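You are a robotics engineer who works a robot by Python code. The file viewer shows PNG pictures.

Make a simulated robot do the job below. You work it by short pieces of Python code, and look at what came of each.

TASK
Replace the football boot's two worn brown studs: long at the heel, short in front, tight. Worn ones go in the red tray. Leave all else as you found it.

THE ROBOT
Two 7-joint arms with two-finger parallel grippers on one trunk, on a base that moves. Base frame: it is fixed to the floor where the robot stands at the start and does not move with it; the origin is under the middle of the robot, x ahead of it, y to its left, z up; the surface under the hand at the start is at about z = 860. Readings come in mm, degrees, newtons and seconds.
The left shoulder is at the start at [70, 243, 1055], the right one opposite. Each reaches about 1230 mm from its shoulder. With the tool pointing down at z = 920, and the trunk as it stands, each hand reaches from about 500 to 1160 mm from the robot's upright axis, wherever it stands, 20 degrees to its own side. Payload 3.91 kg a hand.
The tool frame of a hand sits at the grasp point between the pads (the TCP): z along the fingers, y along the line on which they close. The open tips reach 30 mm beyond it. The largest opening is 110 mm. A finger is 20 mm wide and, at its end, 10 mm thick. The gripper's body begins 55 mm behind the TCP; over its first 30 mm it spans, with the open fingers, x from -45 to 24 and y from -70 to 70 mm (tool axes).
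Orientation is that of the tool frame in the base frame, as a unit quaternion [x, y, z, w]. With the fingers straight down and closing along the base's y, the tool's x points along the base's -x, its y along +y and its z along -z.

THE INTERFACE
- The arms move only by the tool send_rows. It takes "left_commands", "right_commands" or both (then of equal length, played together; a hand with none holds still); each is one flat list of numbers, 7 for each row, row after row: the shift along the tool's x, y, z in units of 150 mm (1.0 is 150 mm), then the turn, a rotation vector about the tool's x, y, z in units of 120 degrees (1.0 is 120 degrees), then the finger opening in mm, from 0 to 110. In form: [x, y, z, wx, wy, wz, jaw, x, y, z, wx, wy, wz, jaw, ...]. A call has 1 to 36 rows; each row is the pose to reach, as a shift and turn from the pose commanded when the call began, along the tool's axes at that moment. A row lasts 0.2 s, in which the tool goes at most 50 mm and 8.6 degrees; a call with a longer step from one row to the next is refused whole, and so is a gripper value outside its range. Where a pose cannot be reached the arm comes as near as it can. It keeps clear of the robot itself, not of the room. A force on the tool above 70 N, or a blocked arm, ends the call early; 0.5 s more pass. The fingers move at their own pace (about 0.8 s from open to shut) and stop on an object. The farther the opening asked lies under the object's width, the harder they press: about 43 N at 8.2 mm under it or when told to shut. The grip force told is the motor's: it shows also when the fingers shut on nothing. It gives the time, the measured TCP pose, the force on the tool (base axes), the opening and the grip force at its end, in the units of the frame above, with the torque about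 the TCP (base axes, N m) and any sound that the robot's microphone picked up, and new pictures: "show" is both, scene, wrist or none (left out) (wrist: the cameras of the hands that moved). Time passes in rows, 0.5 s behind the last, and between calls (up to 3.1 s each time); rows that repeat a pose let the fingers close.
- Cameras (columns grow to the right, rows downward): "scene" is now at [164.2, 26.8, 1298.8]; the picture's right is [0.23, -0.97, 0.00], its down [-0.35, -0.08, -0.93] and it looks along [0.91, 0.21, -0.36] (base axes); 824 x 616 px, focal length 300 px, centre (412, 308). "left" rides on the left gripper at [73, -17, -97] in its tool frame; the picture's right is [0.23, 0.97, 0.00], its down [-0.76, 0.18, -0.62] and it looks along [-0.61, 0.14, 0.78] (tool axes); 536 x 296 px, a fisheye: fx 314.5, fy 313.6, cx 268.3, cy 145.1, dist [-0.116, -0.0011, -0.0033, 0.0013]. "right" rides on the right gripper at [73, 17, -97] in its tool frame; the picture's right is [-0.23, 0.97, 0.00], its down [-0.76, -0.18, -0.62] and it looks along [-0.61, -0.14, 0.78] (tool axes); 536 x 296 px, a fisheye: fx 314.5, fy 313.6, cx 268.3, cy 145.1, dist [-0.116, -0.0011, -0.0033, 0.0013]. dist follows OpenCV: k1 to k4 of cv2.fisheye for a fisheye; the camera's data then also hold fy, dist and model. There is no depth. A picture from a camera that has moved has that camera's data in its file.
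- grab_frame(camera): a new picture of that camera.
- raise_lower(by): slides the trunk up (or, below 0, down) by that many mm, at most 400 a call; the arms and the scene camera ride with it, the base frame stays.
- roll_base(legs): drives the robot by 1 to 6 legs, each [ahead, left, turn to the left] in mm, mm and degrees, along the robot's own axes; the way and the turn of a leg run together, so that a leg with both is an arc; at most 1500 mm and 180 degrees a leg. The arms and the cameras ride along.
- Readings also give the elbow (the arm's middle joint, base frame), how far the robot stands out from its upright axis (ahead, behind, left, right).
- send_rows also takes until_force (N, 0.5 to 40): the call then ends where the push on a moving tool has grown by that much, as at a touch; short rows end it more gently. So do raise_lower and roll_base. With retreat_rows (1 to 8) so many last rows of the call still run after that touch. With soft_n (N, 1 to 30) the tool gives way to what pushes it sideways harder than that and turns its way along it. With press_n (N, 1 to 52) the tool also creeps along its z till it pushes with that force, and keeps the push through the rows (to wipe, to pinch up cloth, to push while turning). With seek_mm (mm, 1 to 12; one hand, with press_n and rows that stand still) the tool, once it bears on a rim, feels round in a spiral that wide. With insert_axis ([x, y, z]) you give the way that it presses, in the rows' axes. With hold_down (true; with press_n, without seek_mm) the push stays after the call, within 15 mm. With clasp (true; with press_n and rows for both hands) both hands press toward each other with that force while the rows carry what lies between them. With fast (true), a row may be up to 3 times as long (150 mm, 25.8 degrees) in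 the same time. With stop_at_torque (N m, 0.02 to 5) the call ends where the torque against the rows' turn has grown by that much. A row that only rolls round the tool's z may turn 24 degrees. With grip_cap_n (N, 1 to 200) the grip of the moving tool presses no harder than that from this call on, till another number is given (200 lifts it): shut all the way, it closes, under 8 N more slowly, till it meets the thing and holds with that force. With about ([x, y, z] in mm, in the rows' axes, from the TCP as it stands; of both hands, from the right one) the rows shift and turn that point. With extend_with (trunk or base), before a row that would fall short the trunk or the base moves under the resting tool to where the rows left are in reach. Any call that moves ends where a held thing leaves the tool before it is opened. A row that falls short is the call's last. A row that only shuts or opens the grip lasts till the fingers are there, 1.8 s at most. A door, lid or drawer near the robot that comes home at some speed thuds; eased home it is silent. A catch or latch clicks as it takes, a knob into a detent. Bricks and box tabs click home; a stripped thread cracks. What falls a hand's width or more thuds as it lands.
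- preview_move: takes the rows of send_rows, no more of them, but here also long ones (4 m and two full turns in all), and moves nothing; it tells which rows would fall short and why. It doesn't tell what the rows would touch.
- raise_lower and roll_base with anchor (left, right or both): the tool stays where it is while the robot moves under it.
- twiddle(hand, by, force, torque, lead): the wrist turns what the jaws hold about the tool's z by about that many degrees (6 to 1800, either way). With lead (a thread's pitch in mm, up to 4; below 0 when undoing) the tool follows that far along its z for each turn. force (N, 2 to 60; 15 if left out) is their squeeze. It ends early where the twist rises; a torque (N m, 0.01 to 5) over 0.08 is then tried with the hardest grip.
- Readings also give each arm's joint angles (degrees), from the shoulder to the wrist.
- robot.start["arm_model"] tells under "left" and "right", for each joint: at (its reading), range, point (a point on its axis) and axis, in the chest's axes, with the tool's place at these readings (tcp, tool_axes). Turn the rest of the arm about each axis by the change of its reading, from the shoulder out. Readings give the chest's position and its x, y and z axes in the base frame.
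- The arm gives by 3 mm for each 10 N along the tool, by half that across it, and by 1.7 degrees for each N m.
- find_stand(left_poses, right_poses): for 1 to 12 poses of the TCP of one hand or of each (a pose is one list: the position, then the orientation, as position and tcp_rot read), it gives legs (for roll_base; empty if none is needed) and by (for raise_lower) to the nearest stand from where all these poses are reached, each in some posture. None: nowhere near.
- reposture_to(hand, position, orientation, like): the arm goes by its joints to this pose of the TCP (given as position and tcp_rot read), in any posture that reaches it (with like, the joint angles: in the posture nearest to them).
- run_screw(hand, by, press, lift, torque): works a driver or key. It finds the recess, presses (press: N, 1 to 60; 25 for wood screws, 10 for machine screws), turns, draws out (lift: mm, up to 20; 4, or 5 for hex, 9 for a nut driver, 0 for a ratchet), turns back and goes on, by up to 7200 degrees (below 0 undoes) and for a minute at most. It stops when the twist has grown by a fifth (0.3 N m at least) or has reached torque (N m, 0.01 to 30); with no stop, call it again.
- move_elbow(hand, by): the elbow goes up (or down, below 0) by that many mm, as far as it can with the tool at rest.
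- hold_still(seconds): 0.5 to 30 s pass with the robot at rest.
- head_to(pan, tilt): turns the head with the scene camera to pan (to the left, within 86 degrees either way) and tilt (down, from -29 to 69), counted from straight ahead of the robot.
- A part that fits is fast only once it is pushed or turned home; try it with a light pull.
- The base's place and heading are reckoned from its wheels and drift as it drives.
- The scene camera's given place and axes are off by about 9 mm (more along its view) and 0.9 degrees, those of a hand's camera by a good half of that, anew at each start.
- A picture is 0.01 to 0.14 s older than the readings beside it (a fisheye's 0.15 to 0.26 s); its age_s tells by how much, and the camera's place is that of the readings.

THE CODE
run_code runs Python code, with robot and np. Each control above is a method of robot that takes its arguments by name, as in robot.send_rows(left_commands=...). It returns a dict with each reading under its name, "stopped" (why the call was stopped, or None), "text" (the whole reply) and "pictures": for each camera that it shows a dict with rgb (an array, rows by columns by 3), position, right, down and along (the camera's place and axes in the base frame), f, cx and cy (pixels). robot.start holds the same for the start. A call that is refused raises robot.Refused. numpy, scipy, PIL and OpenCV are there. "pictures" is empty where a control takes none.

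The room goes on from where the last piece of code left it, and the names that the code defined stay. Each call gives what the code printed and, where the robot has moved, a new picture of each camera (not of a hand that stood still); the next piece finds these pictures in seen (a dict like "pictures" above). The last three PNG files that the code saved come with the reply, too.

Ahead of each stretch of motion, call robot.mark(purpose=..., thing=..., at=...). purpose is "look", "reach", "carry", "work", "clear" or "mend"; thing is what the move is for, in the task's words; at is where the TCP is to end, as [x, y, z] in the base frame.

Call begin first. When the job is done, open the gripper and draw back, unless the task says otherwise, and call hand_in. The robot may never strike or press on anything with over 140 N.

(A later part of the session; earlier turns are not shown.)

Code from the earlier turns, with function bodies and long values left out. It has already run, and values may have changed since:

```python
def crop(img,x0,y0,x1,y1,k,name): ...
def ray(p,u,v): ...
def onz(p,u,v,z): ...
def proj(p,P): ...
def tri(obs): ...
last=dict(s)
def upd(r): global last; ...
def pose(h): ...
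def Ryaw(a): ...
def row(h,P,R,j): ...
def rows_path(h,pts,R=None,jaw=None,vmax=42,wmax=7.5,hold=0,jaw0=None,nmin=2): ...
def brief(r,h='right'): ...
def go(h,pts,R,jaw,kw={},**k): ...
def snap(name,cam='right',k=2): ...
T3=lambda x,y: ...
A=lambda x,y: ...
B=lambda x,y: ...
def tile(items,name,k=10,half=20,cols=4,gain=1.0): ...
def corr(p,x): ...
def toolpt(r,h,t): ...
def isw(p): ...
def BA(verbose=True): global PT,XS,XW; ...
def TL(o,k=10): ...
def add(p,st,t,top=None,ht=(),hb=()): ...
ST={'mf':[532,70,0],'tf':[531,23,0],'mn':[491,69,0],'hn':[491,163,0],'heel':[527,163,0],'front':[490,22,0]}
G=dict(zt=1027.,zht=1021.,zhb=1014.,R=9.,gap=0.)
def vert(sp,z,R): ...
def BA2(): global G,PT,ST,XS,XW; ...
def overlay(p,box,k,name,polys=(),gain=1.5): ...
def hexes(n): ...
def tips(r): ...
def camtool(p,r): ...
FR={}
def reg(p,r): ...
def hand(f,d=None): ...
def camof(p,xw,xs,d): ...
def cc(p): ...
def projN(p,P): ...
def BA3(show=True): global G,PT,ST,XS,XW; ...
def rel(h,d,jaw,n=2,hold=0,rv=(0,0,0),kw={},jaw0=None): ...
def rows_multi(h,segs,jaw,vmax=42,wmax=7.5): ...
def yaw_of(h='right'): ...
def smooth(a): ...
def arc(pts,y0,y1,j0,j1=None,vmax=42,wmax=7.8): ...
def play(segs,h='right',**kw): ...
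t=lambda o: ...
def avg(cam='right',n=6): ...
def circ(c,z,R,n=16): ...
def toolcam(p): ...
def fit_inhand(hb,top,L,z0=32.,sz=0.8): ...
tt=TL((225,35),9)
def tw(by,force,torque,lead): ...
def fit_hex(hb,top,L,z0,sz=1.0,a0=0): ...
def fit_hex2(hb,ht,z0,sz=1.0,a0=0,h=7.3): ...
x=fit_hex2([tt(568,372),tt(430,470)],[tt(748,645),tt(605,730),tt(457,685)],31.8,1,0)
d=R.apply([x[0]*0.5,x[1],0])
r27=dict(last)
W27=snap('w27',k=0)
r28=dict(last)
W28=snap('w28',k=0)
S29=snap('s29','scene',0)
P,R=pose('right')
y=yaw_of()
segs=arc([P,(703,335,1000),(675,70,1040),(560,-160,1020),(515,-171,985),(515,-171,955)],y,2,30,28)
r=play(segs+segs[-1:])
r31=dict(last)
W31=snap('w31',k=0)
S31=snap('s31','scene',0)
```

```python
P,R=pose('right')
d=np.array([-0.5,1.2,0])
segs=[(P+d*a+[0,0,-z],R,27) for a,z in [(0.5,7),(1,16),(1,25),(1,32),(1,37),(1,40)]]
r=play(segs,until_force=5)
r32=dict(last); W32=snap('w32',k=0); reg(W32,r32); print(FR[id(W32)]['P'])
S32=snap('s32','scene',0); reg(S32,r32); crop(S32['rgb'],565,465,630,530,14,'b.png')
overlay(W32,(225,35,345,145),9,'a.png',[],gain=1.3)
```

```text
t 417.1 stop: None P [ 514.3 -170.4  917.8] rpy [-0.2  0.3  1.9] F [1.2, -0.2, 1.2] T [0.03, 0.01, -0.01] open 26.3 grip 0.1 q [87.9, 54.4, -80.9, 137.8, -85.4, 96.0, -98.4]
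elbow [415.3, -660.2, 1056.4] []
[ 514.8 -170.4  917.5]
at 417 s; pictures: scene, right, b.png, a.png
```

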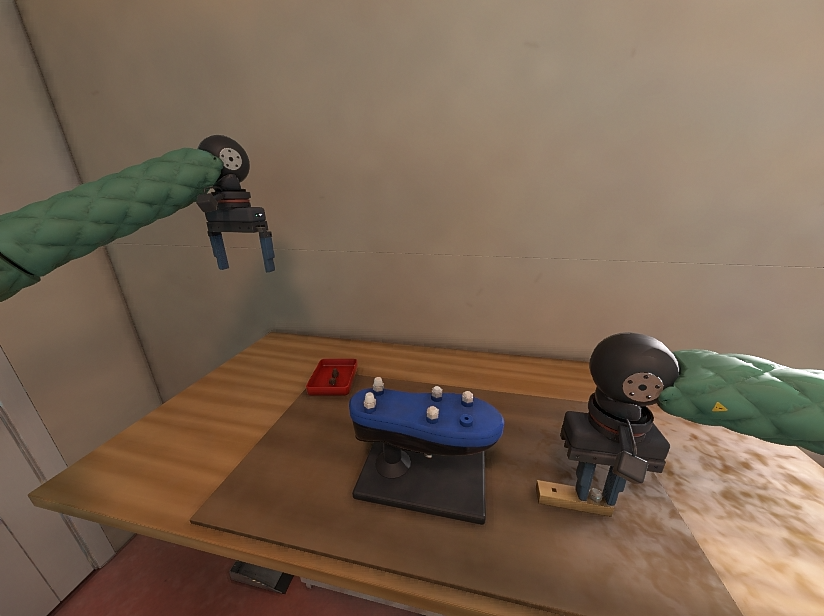

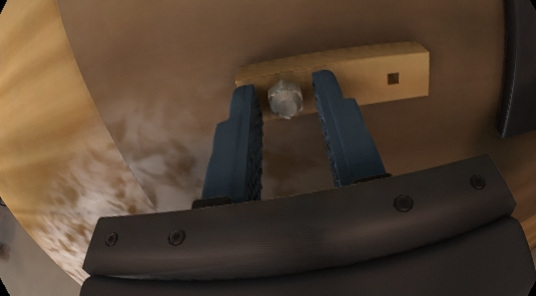

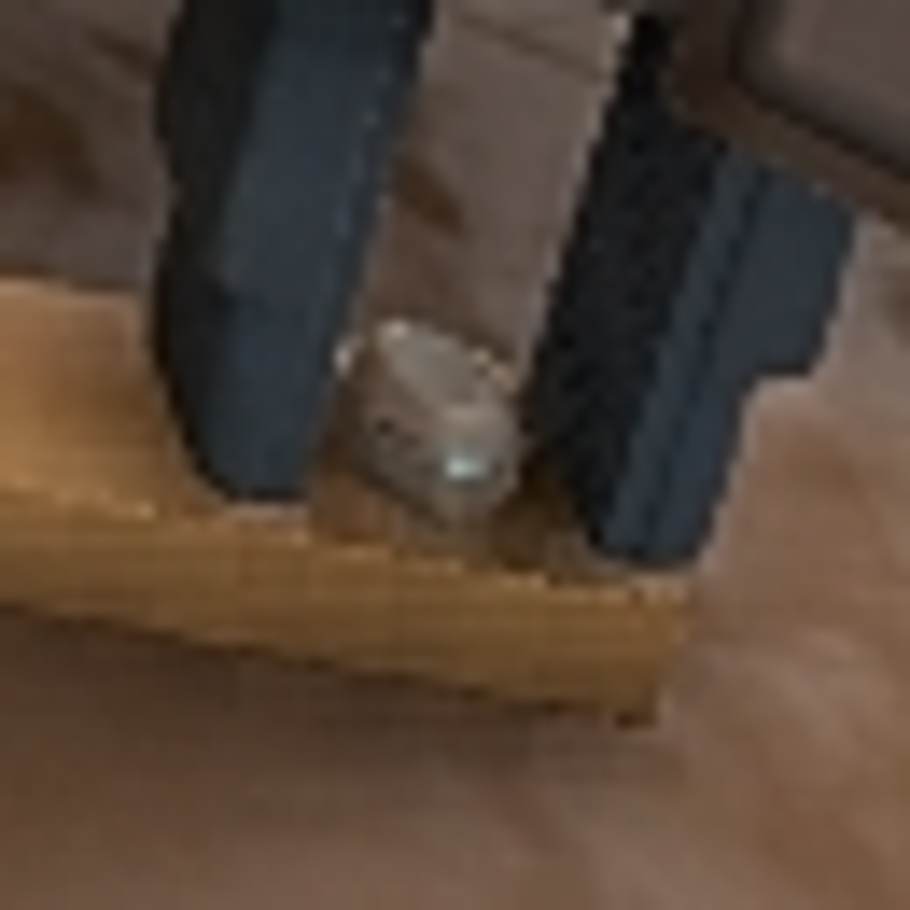

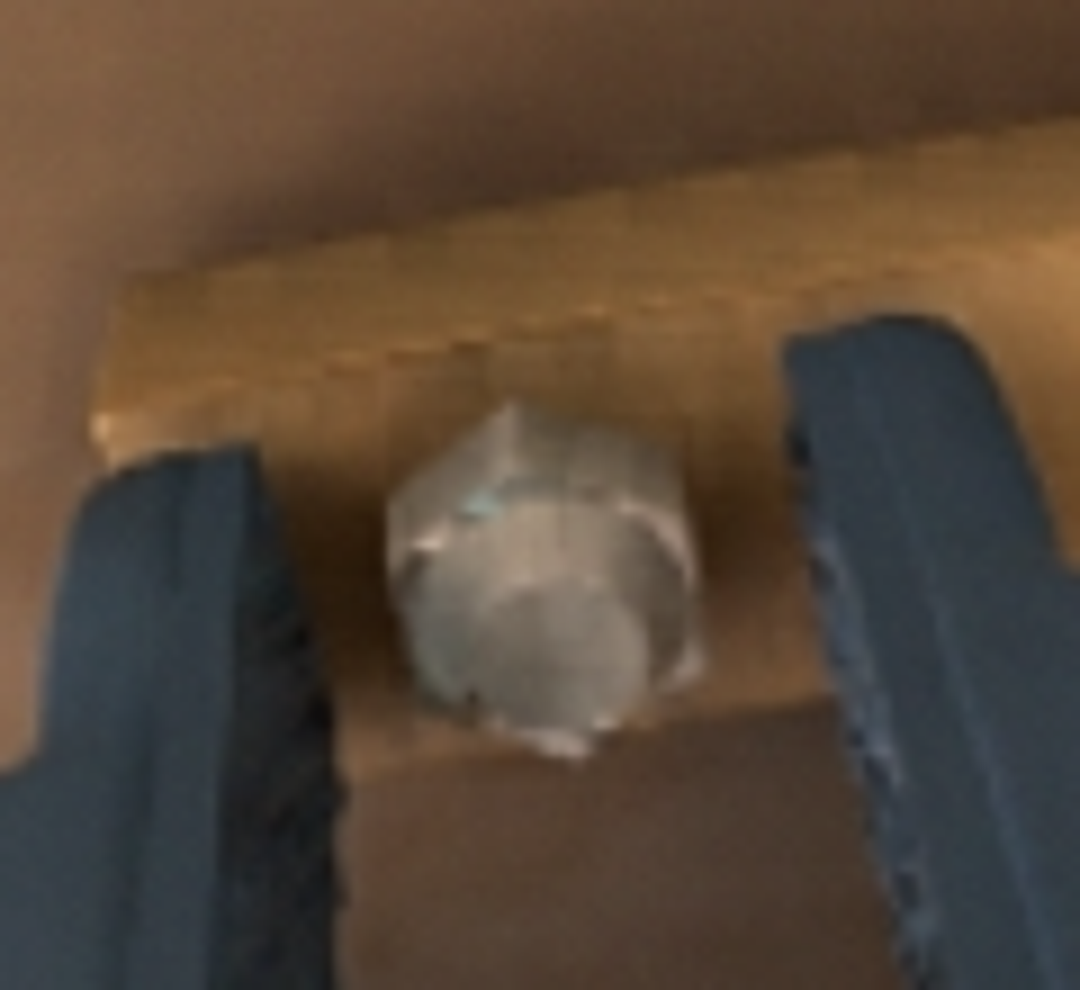

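```python
r=rel('right',(0.4,-0.3,0.8),8,n=1,hold=3,rv=(0.1,-0.2,0)); print(r.get('right_mean force'))
W33=snap('w33',k=0)
ok=15<last['right_opening']<17.2
print(ok)
if ok:
    robot.mark(purpose='carry',thing='short new stud to the front socket',at=[489.6,22.8,1051])
    r=rel('right',(0,0,14),8,n=2,kw=dict(until_force=8))
    if r['stopped'] is None:
        P,R=pose('right')
        segs=arc([P,(513,-165,1010),(503,-85,1078),(491,5,1085),(489.6,22.6,1072),(489.6,22.8,1062)],yaw_of(),2,8,vmax=40)
        print(len(segs),robot.preview_move(right_commands=rows_multi('right',segs,None))['text'])
        r=play(segs+segs[-1:])
        r34=dict(last); W34=snap('w34',k=0); reg(W34,r34); print(FR[id(W34)]['P'])
        S34=snap('s34','scene',0); reg(S34,r34)
        overlay(W34,(225,35,345,145),9,'a.png',[],gain=1.4)
        overlay(S34,(438,385,498,445),16,'b.png',[])
```

```text
t 417.9 stop: None P [ 515.8 -170.5  916.8] rpy [0.5 0.1 2.1] F [-0.9, -0.5, 0.1] T [-0.01, 0.03, -0.01] open 16.1 grip 32.1 q [87.8, 54.7, -80.7, 137.8, -85.5, 95.5, -98.7]
[-1.32, -0.41, -0.08]
True
t 419.0 stop: None P [ 515.  -169.5  932.5] rpy [ 0.5 -0.   2.1] F [-0.9, -0.5, 0.5] T [0.01, -0.02, -0.03] open 16.1 grip 32.6 q [88.7, 54.6, -79.7, 137.8, -84.0, 96.3, -98.5]
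10 every row is in reach
t 421.6 stop: None P [ 488.8   22.3 1061.2] rpy [-0.3  0.   1.9] F [-0.4, -1.2, 0.9] T [0.02, 0.02, -0.01] open 16.1 grip 32.3 q [100.9, 28.6, -76.5, 128.5, -71.1, 98.6, -79.5]
elbow [552.0, -471.2, 1170.8] []
[ 488.3   22.3 1060.3]
at 422 s; pictures: scene, right, a.png, b.png
```

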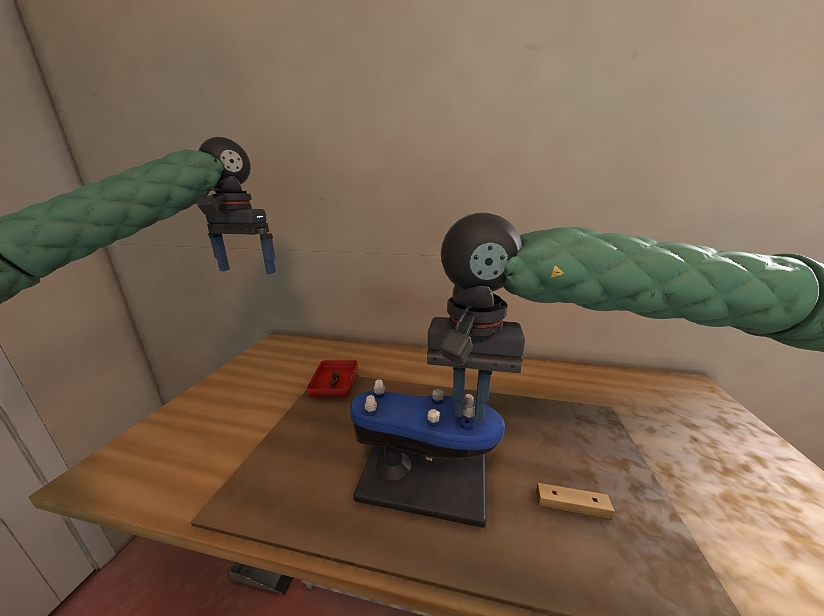

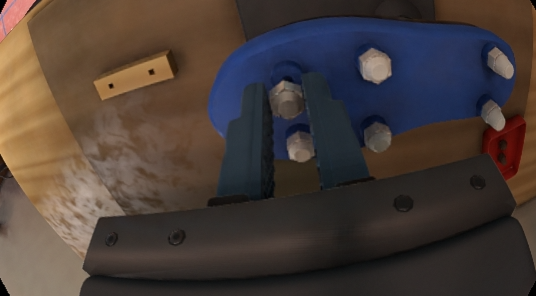

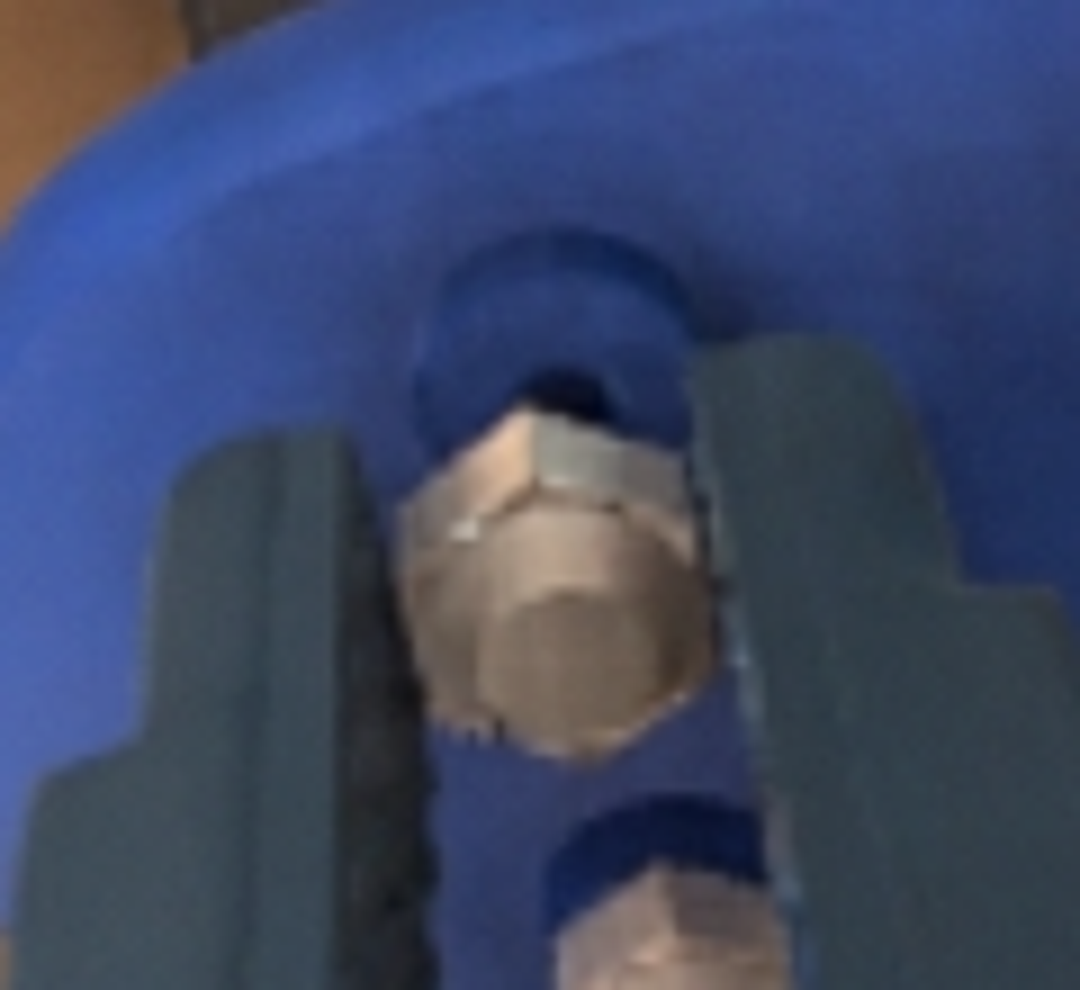

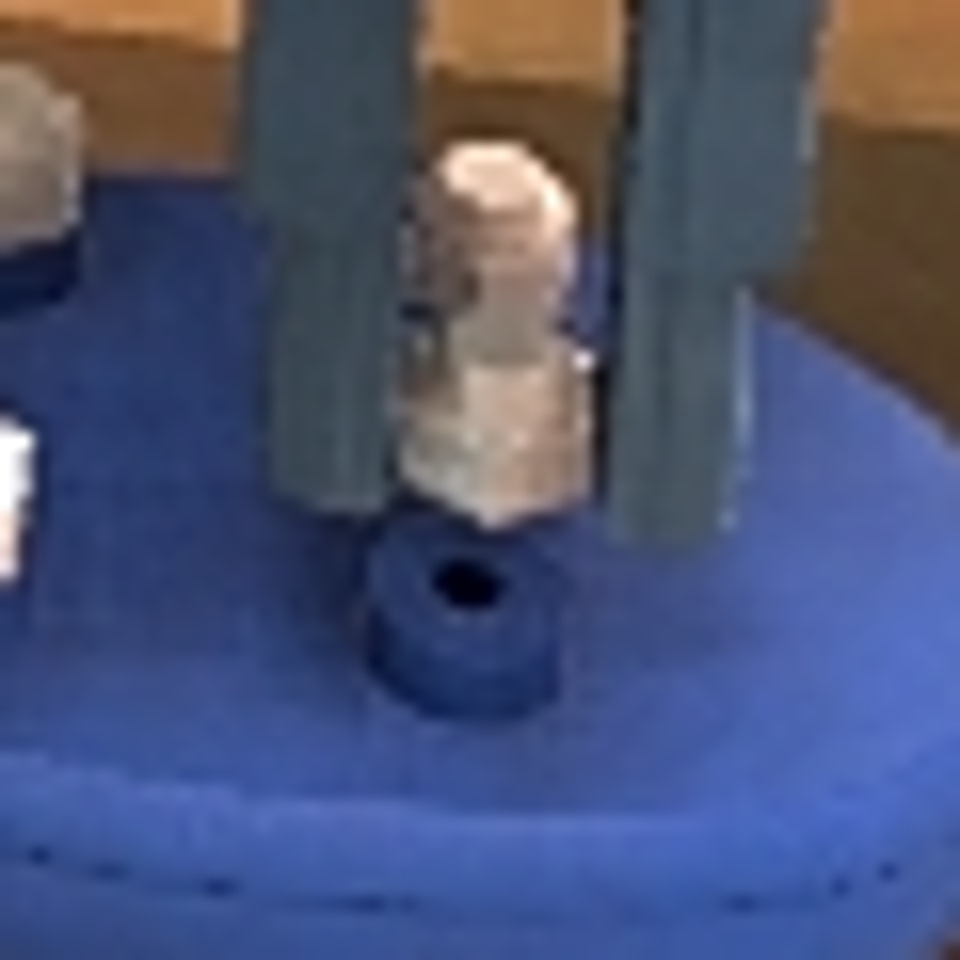

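```python
xin,se=fit_inhand([tt(528,402),tt(685,452),tt(400,503)],tt(570,672),11.3,z0=30.9,sz=0.6)
H,RH=hand(FR[id(W34)])
v=TL((438,385),16)
for zh in (1015.0,1015.9):
    hole=onz(cc(W34),*tt(562,412),zh); print('hole',hole,'shank end',H+RH.apply(se),'offset',hole-(H+RH.apply(se)))
# relative triangulation with both cameras
holeT,e1=tri([(cc(W34),*tt(562,412)),(cc(S34),*v(467,582))])
apex,e2=tri([(cc(W34),*tt(528,402)),(cc(S34),*v(493,527))])
print(holeT,e1,apex,e2,'axis',apex+[9.05,0.3,0],'offset',holeT-apex-[9.05,0.3,0])
```

```text
hex [-1.18, 0.12, 30.71, -0.76, 5.12, 0.73] shank end [-0.65, 0.2, 36.69] cost 3.15
hole [ 488.8   23.3 1015. ] shank end [ 489.    22.3 1023.7] offset [-0.2  1.  -8.7]
hole [ 488.4   23.3 1015.9] shank end [ 489.    22.3 1023.7] offset [-0.6  1.  -7.8]
[ 487.4   23.4 1017.7] [0.0, 0.0] [ 480.3   21.9 1030.1] [0.3, 0.3] axis [ 489.4   22.2 1030.1] offset [ -1.9   1.2 -12.4]
at 422 s; pictures: none, as the robot has not moved
```

```python
P,R=pose('right')
d=np.array([-1.1,1.1,0])
segs=[(P+d+[0,0,-z],R,8) for z in (2,4,5.5,7,8,9,10,11,12,13,14)]
r=play(segs,until_force=3)
r35=dict(last); W35=snap('w35',k=0); reg(W35,r35); print(FR[id(W35)]['P'])
S35=snap('s35','scene',0); reg(S35,r35)
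overlay(W35,(225,35,345,145),9,'a.png',[],gain=1.4)
overlay(S35,(438,385,498,445),16,'b.png',[])
```

```text
t 423.5 stop: stopped in row 7 (right hand): the force on the tool changed by as much as was asked; the commanded pose now lies on the row's line, as far along as the tool got P [ 489.1   23.  1051.3] rpy [-0.3 -0.1  1.8] F [-0.4, -1.6, 0.4] T [-0.06, 0.02, 0.03] open 16.1 grip 32.4 q [101.4, 28.5, -77.4, 128.7, -71.2, 97.8, -79.4]
elbow [548.1, -471.3, 1166.9] []
[ 488.6   22.7 1051.5]
at 423 s; pictures: scene, right, a.png, b.png
```

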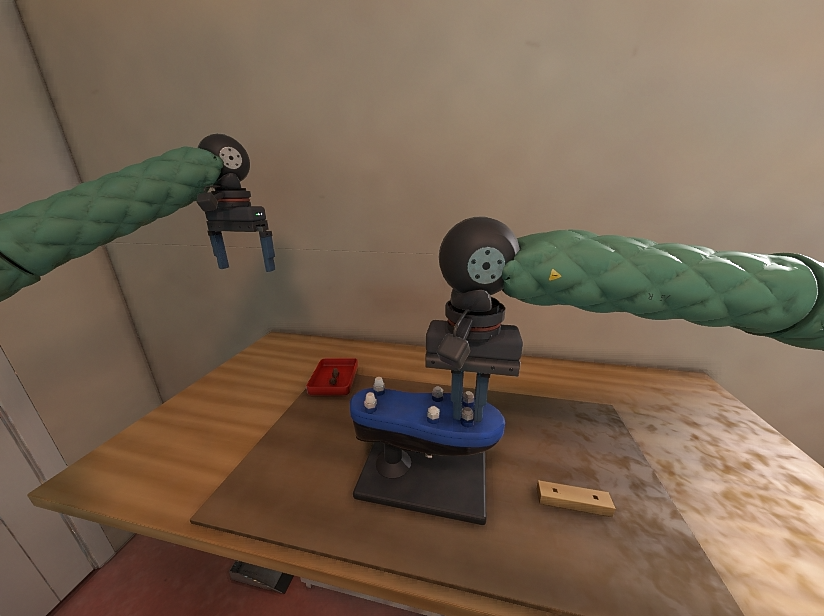

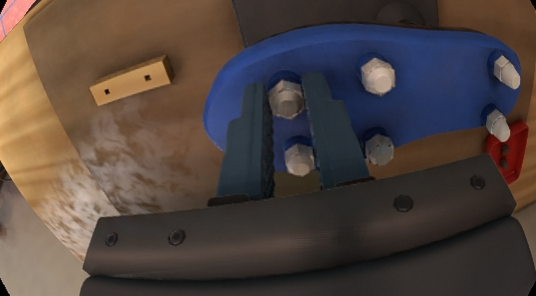

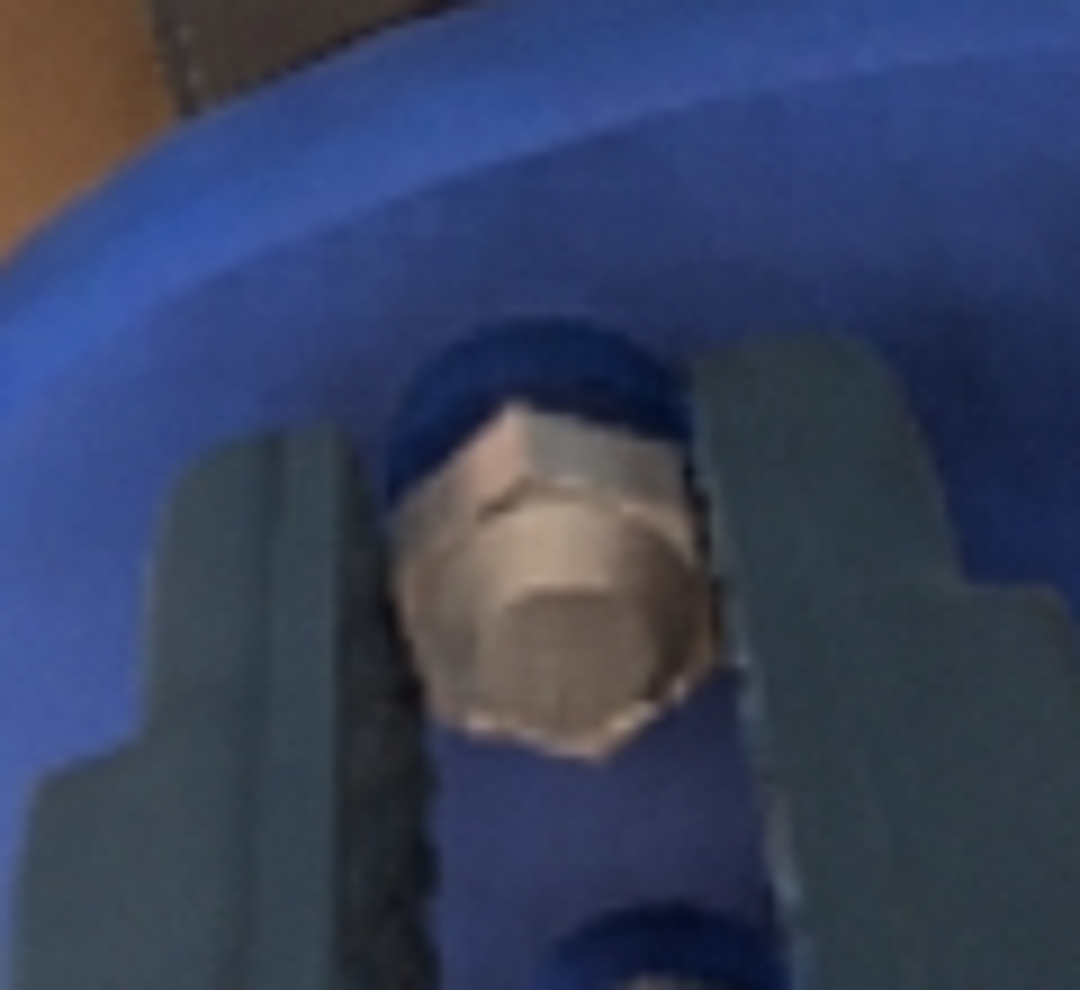

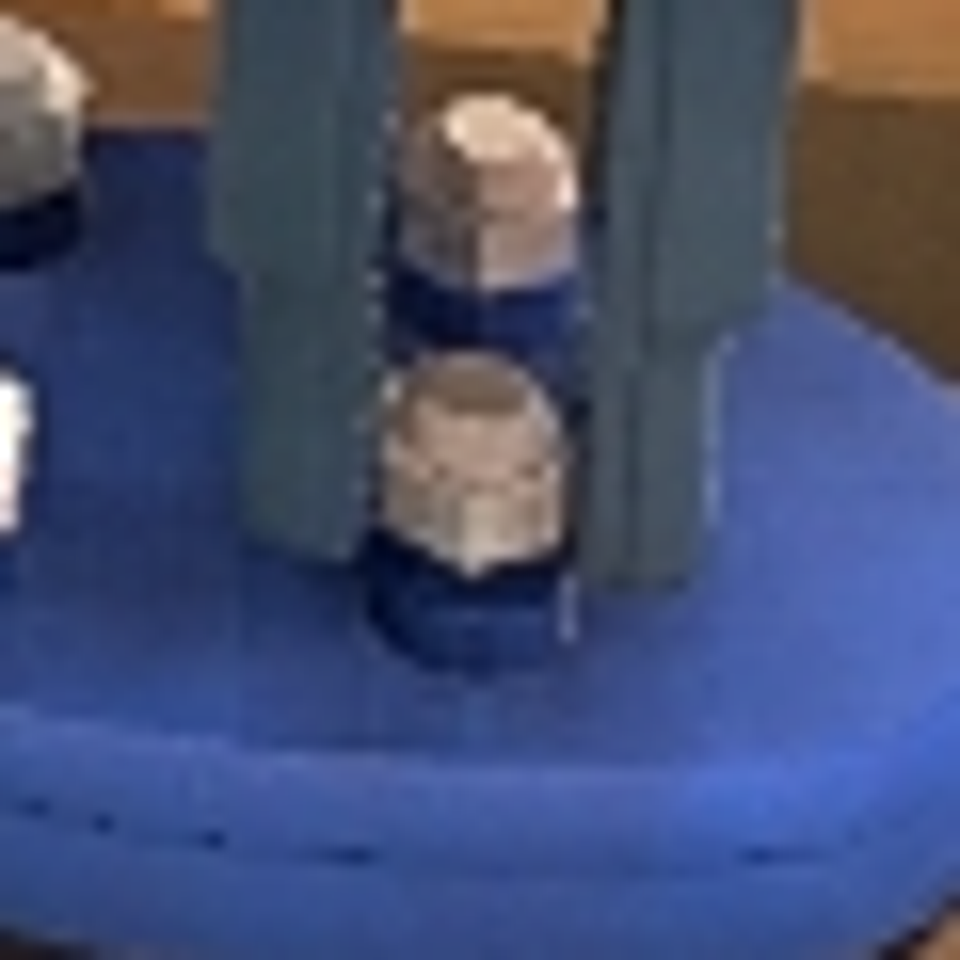

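```python
robot.mark(purpose='work',thing='short new stud in the front socket',at=[489.2,23,1048])
n=29; cmd=[]
for i in range(1,n+1): cmd+=[0,0,0,0,0,(240*i/n)/120,8]
r=upd(robot.send_rows(right_commands=cmd,press_n=4,about=[-0.8,0.0,0],stop_at_torque=0.2)); brief(r); print([l for l in r['text'].split('\n') if 'allow' in l or 'right_elbow' in l or 'sound' in l])
if r['stopped'] is None:
    F=np.array(last['right_contact_force'])
    d=np.array([F[0]*0.15,F[1]*0.15,max(F[2],0)*0.3+1.5]); print(d)
    r=rel('right',d,8,n=1,hold=2); print(r.get('right_mean force'))
r36=dict(last); W36=snap('w36',k=0); reg(W36,r36); print(FR[id(W36)]['P'])
S36=snap('s36','scene',0); reg(S36,r36)
overlay(W36,(225,35,345,145),9,'a.png',[],gain=1.4)
overlay(S36,(438,385,498,445),16,'b.png',[])
```

```text
t 429.9 stop: None P [ 489.5   21.8 1050.4] rpy [  0.2   0.4 121.7] F [-0.3, -3.5, 2.8] T [-0.06, -0.04, 0.01] open 16.1 grip 31.8 q [125.2, 28.8, -101.4, 128.6, -62.1, 77.1, 151.7]
['right_elbow: [476.1, -471.5, 1342.2]', "right joints allow a turn about the tool's z of: [70.0, -330.0]"]
[-0.  -0.5  2.3]
t 430.5 stop: None P [ 489.5   21.9 1050.4] rpy [  0.2   0.4 121.7] F [-1.2, -4.5, 1.5] T [-0.01, -0.06, 0.03] open 16.1 grip 31.9 q [125.2, 28.8, -101.4, 128.6, -62.1, 77.1, 151.7]
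[-1.86, -3.72, 1.17]
[ 489.4   22.3 1050.6]
at 431 s; pictures: scene, right, a.png, b.png
```

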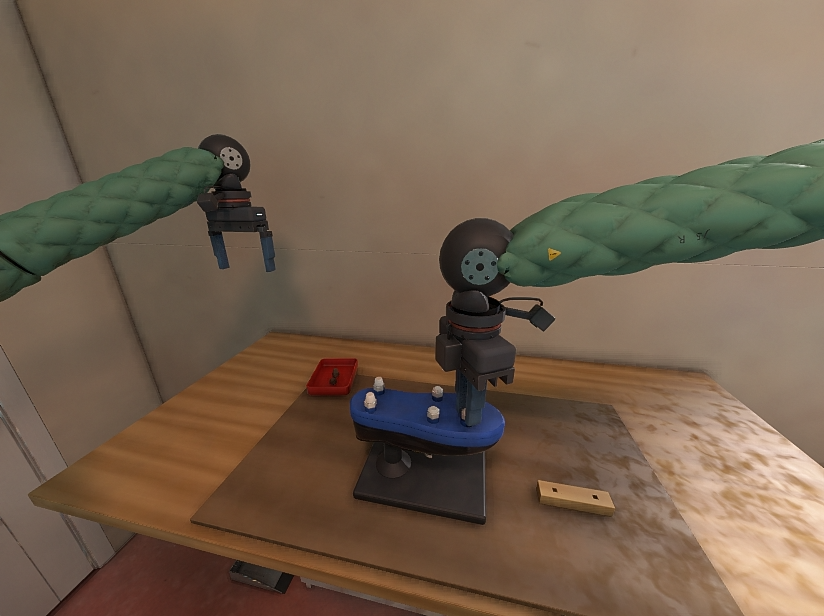

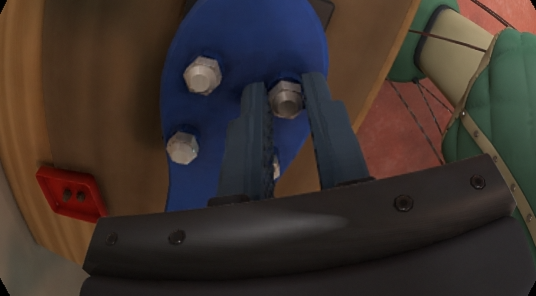

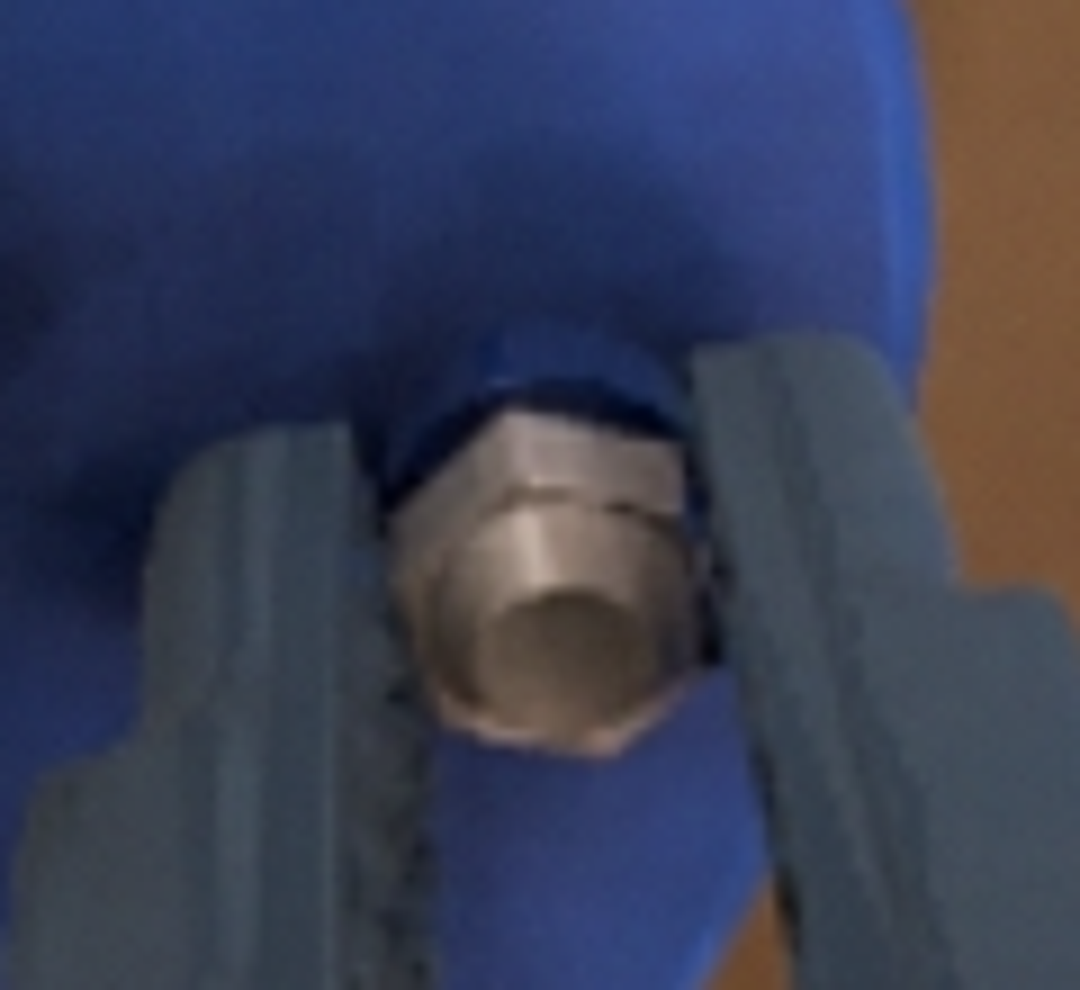

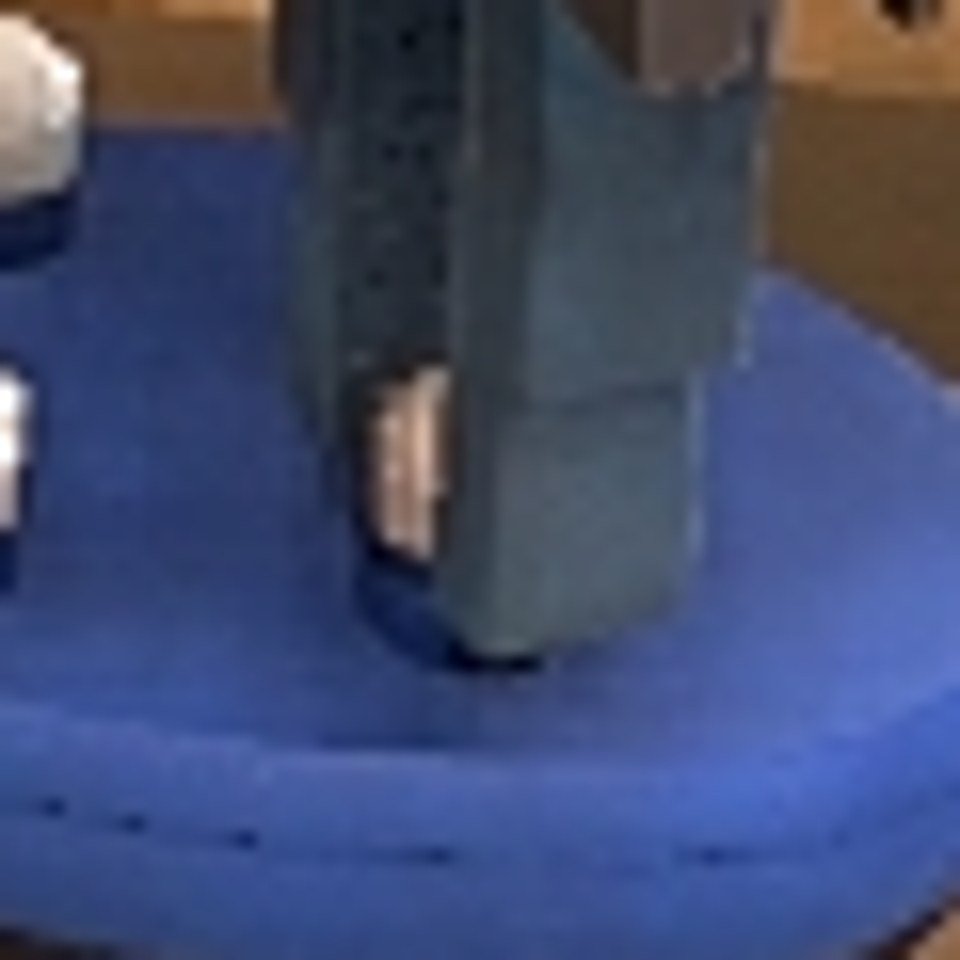

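```python
r=rel('right',(-0.3,-0.5,2.0),8,n=1,hold=2); print(r.get('right_mean force'))
r37=dict(last); W37=snap('w37',k=0); reg(W37,r37); print(FR[id(W37)]['P'])
overlay(W37,(225,35,345,145),9,'a.png',[],gain=1.4)
```

```text
t 431.2 stop: None P [ 489.4   21.7 1050.4] rpy [ -0.1   0.5 121.9] F [1.6, 0.8, -5.6] T [0.07, -0.12, 0.01] open 16.1 grip 32.0 q [125.2, 28.9, -101.3, 128.8, -62.2, 77.0, 151.7]
[1.78, 0.4, -5.05]
[ 489.9   22.  1050.7]
at 431 s; pictures: scene, a.png
```

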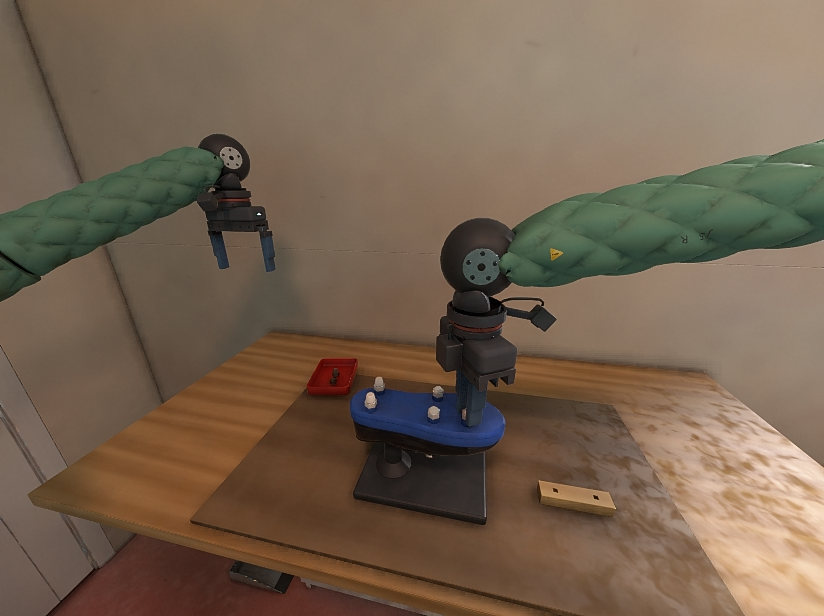

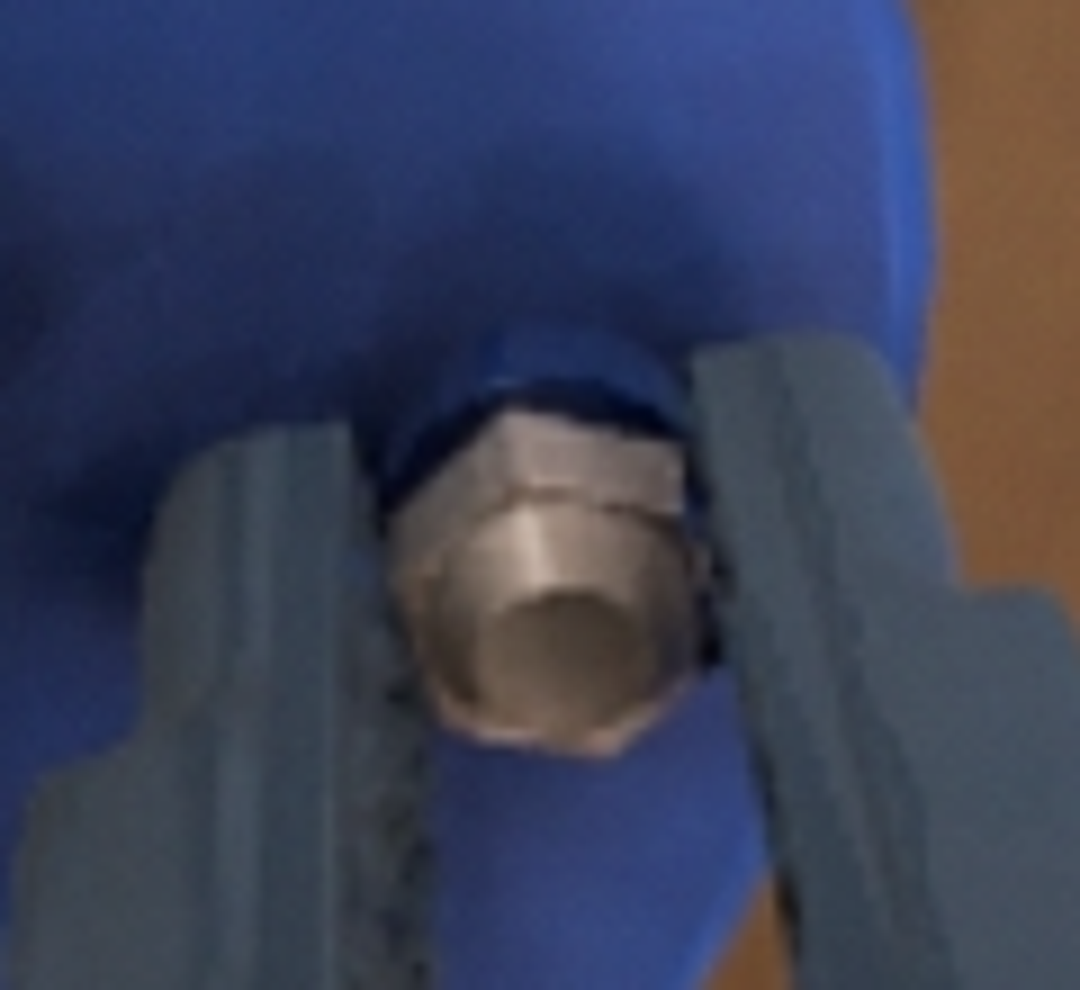

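```python
def back(deg,sh=(0,0,0),close=8):
    s_=[sh[0]/150,sh[1]/150,sh[2]/150]
    cmd=[0,0,0,0,0,0,27]+s_+[0,0,-8/120,27]
    n=int(np.ceil((deg-8)/23.5))
    for i in range(1,n+1): cmd+=s_+[0,0,-(8+(deg-8)*i/n)/120,27]
    if close is not None: cmd+=s_+[0,0,-deg/120,close]
    r=upd(robot.send_rows(right_commands=[float(c) for c in cmd])); brief(r); return r
def fwd(deg,step=17,tq=0.15):
    n=int(np.ceil(deg/step)); cmd=[]
    for i in range(1,n+1): cmd+=[0,0,0,0,0,deg*i/n/120,8]
    r=upd(robot.send_rows(right_commands=cmd,stop_at_torque=tq)); brief(r); return r
r=back(304,(-0.8,-0.2,0.4))
W38=snap('w38',k=0); overlay2=lambda p,name,g=1.4: crop(np.clip(p['rgb']*g,0,255),225,35,345,145,9,name)
overlay2(W38,'a.png')
if 15<last['right_opening']<17.3 and np.linalg.norm(last['right_contact_force'])<9:
    r=fwd(300)
    W39=snap('w39',k=0); overlay2(W39,'b.png')
```

```text
t 435.8 stop: None P [ 488.4   21.4 1050.6] rpy [ 0.2  0.3 66.1] F [-1.3, -2.0, 2.2] T [-0.01, -0.01, -0.01] open 16.1 grip 32.1 q [90.8, 25.8, -67.2, 128.8, -74.7, 107.6, -140.7]
t 439.9 stop: None P [ 489.1   22.1 1052.2] rpy [  0.6   0.7 126. ] F [2.5, -1.2, -0.5] T [-0.13, 0.08, 0.02] open 16.1 grip 31.5 q [124.0, 28.9, -100.1, 128.5, -62.3, 78.5, 148.1]
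at 440 s; pictures: scene, right, a.png, b.png
```

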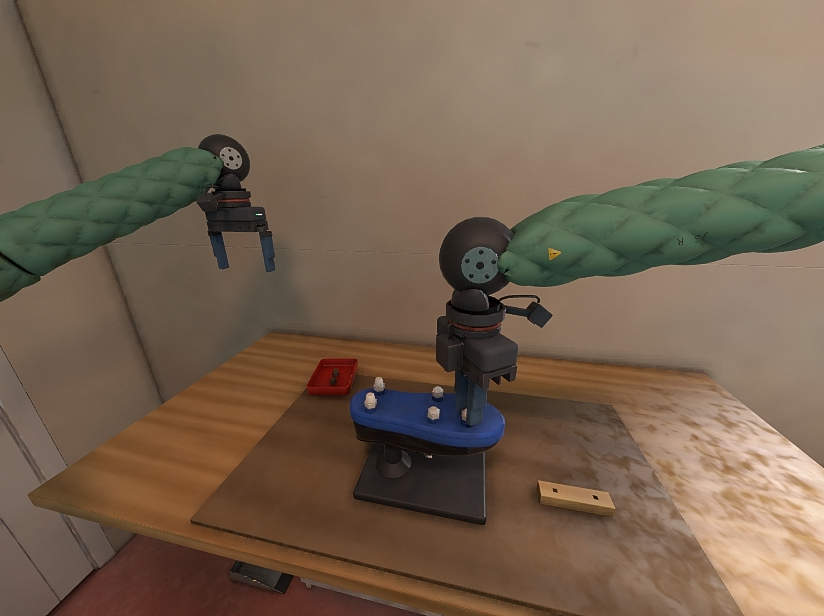

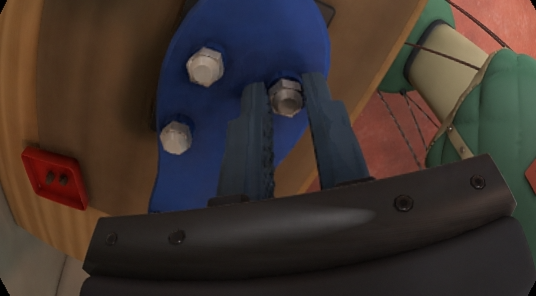

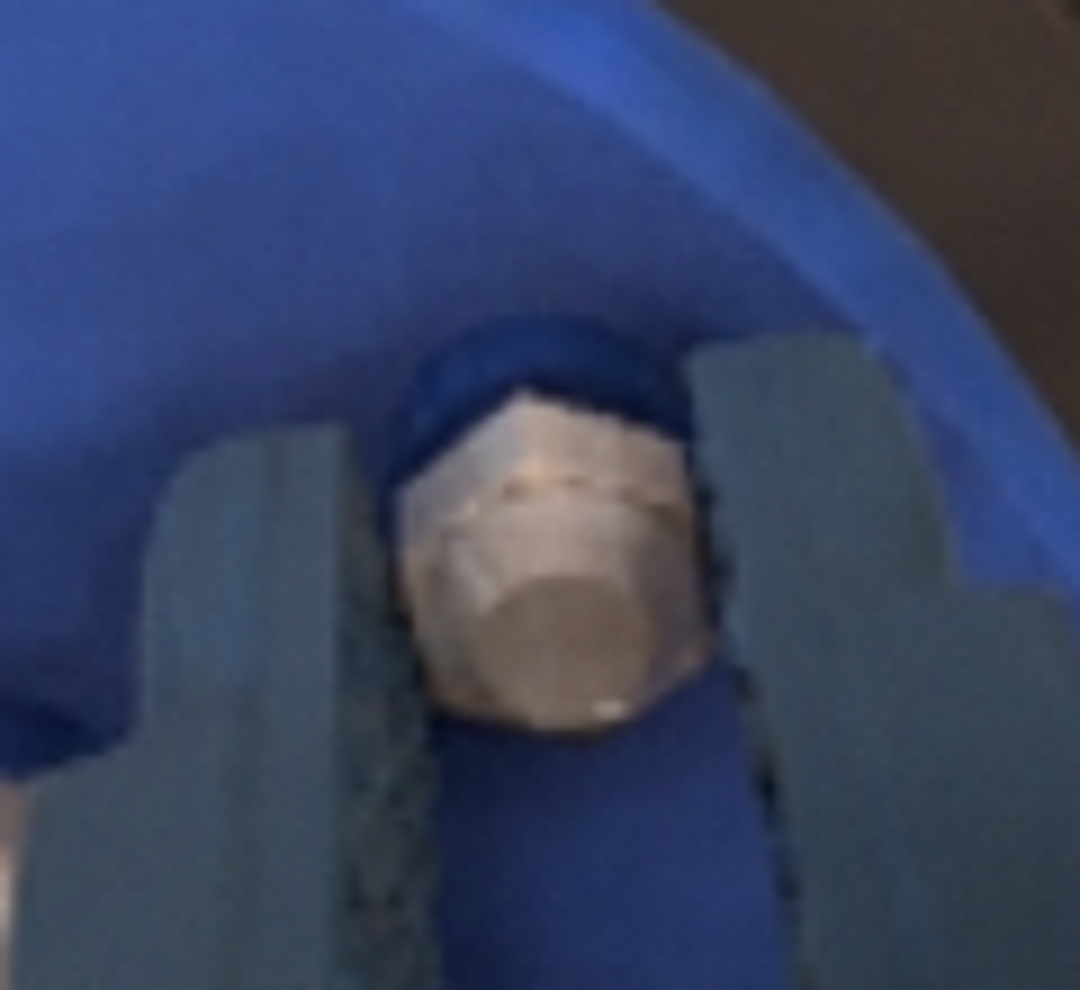

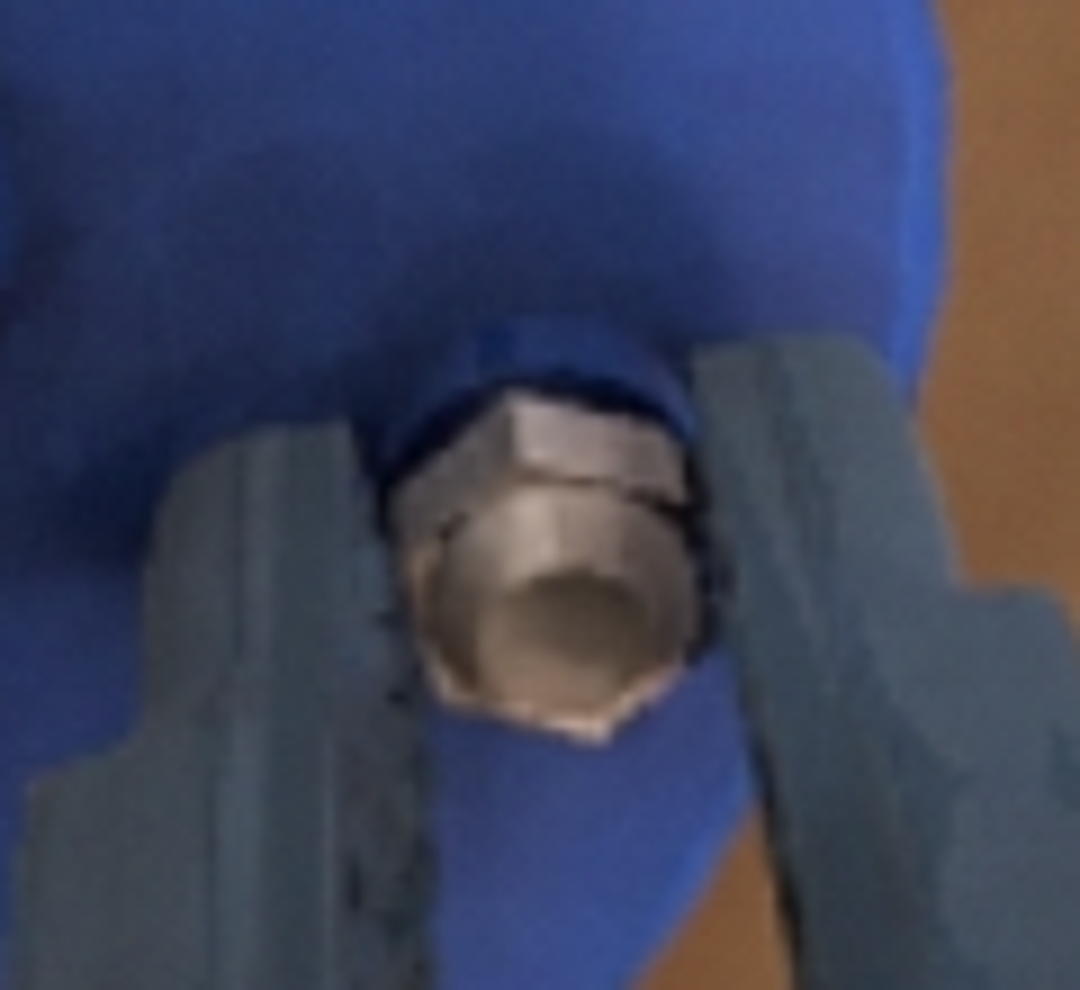

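```python
for k in range(2):
    r=back(302,(0,0,0.6))
    if not(15<last['right_opening']<17.3 and np.linalg.norm(last['right_contact_force'])<9): break
    r=fwd(300)
    if r['stopped']: break
W40=snap('w40',k=0); overlay2(W40,'a.png')
r=back(302,(0,0,0.5))
r41=dict(last); W41=snap('w41',k=0); reg(W41,r41); print(FR[id(W41)]['P']); overlay2(W41,'b.png')
```

```text
t 444.4 stop: None P [ 490.    23.  1050.8] rpy [ 0.1  0.2 68.1] F [2.2, -0.1, 0.7] T [0.03, 0.0, 0.01] open 16.3 grip 40.2 q [91.0, 25.8, -67.0, 128.7, -74.5, 107.5, -142.7]
t 448.4 stop: None P [ 488.4   22.3 1049.9] rpy [  0.3   0.4 127.9] F [3.8, -2.5, -0.4] T [-0.08, -0.09, 0.03] open 16.3 grip 40.5 q [123.8, 29.0, -99.9, 128.6, -62.6, 78.4, 146.3]
t 453.0 stop: None P [ 489.2   22.2 1051.1] rpy [ 0.1  0.5 70.4] F [2.5, -1.7, 0.4] T [-0.01, -0.03, 0.03] open 16.5 grip 33.5 q [90.2, 25.4, -66.7, 128.8, -75.0, 108.2, -144.5]
t 457.3 stop: None P [ 488.2   23.5 1050.2] rpy [  0.4   0.  129.7] F [1.8, -0.7, 0.5] T [-0.05, -0.04, 0.04] open 16.5 grip 32.8 q [123.1, 29.2, -99.1, 128.6, -62.7, 78.8, 144.8]
t 461.4 stop: None P [ 488.1   23.8 1049.8] rpy [ 0.2  0.4 72.2] F [-0.1, -0.7, -0.1] T [-0.04, 0.06, 0.01] open 16.3 grip 32.3 q [90.9, 25.5, -67.0, 128.6, -74.5, 107.7, -146.6]
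[ 489.2   23.5 1049.6]
at 461 s; pictures: scene, right, a.png, b.png
```

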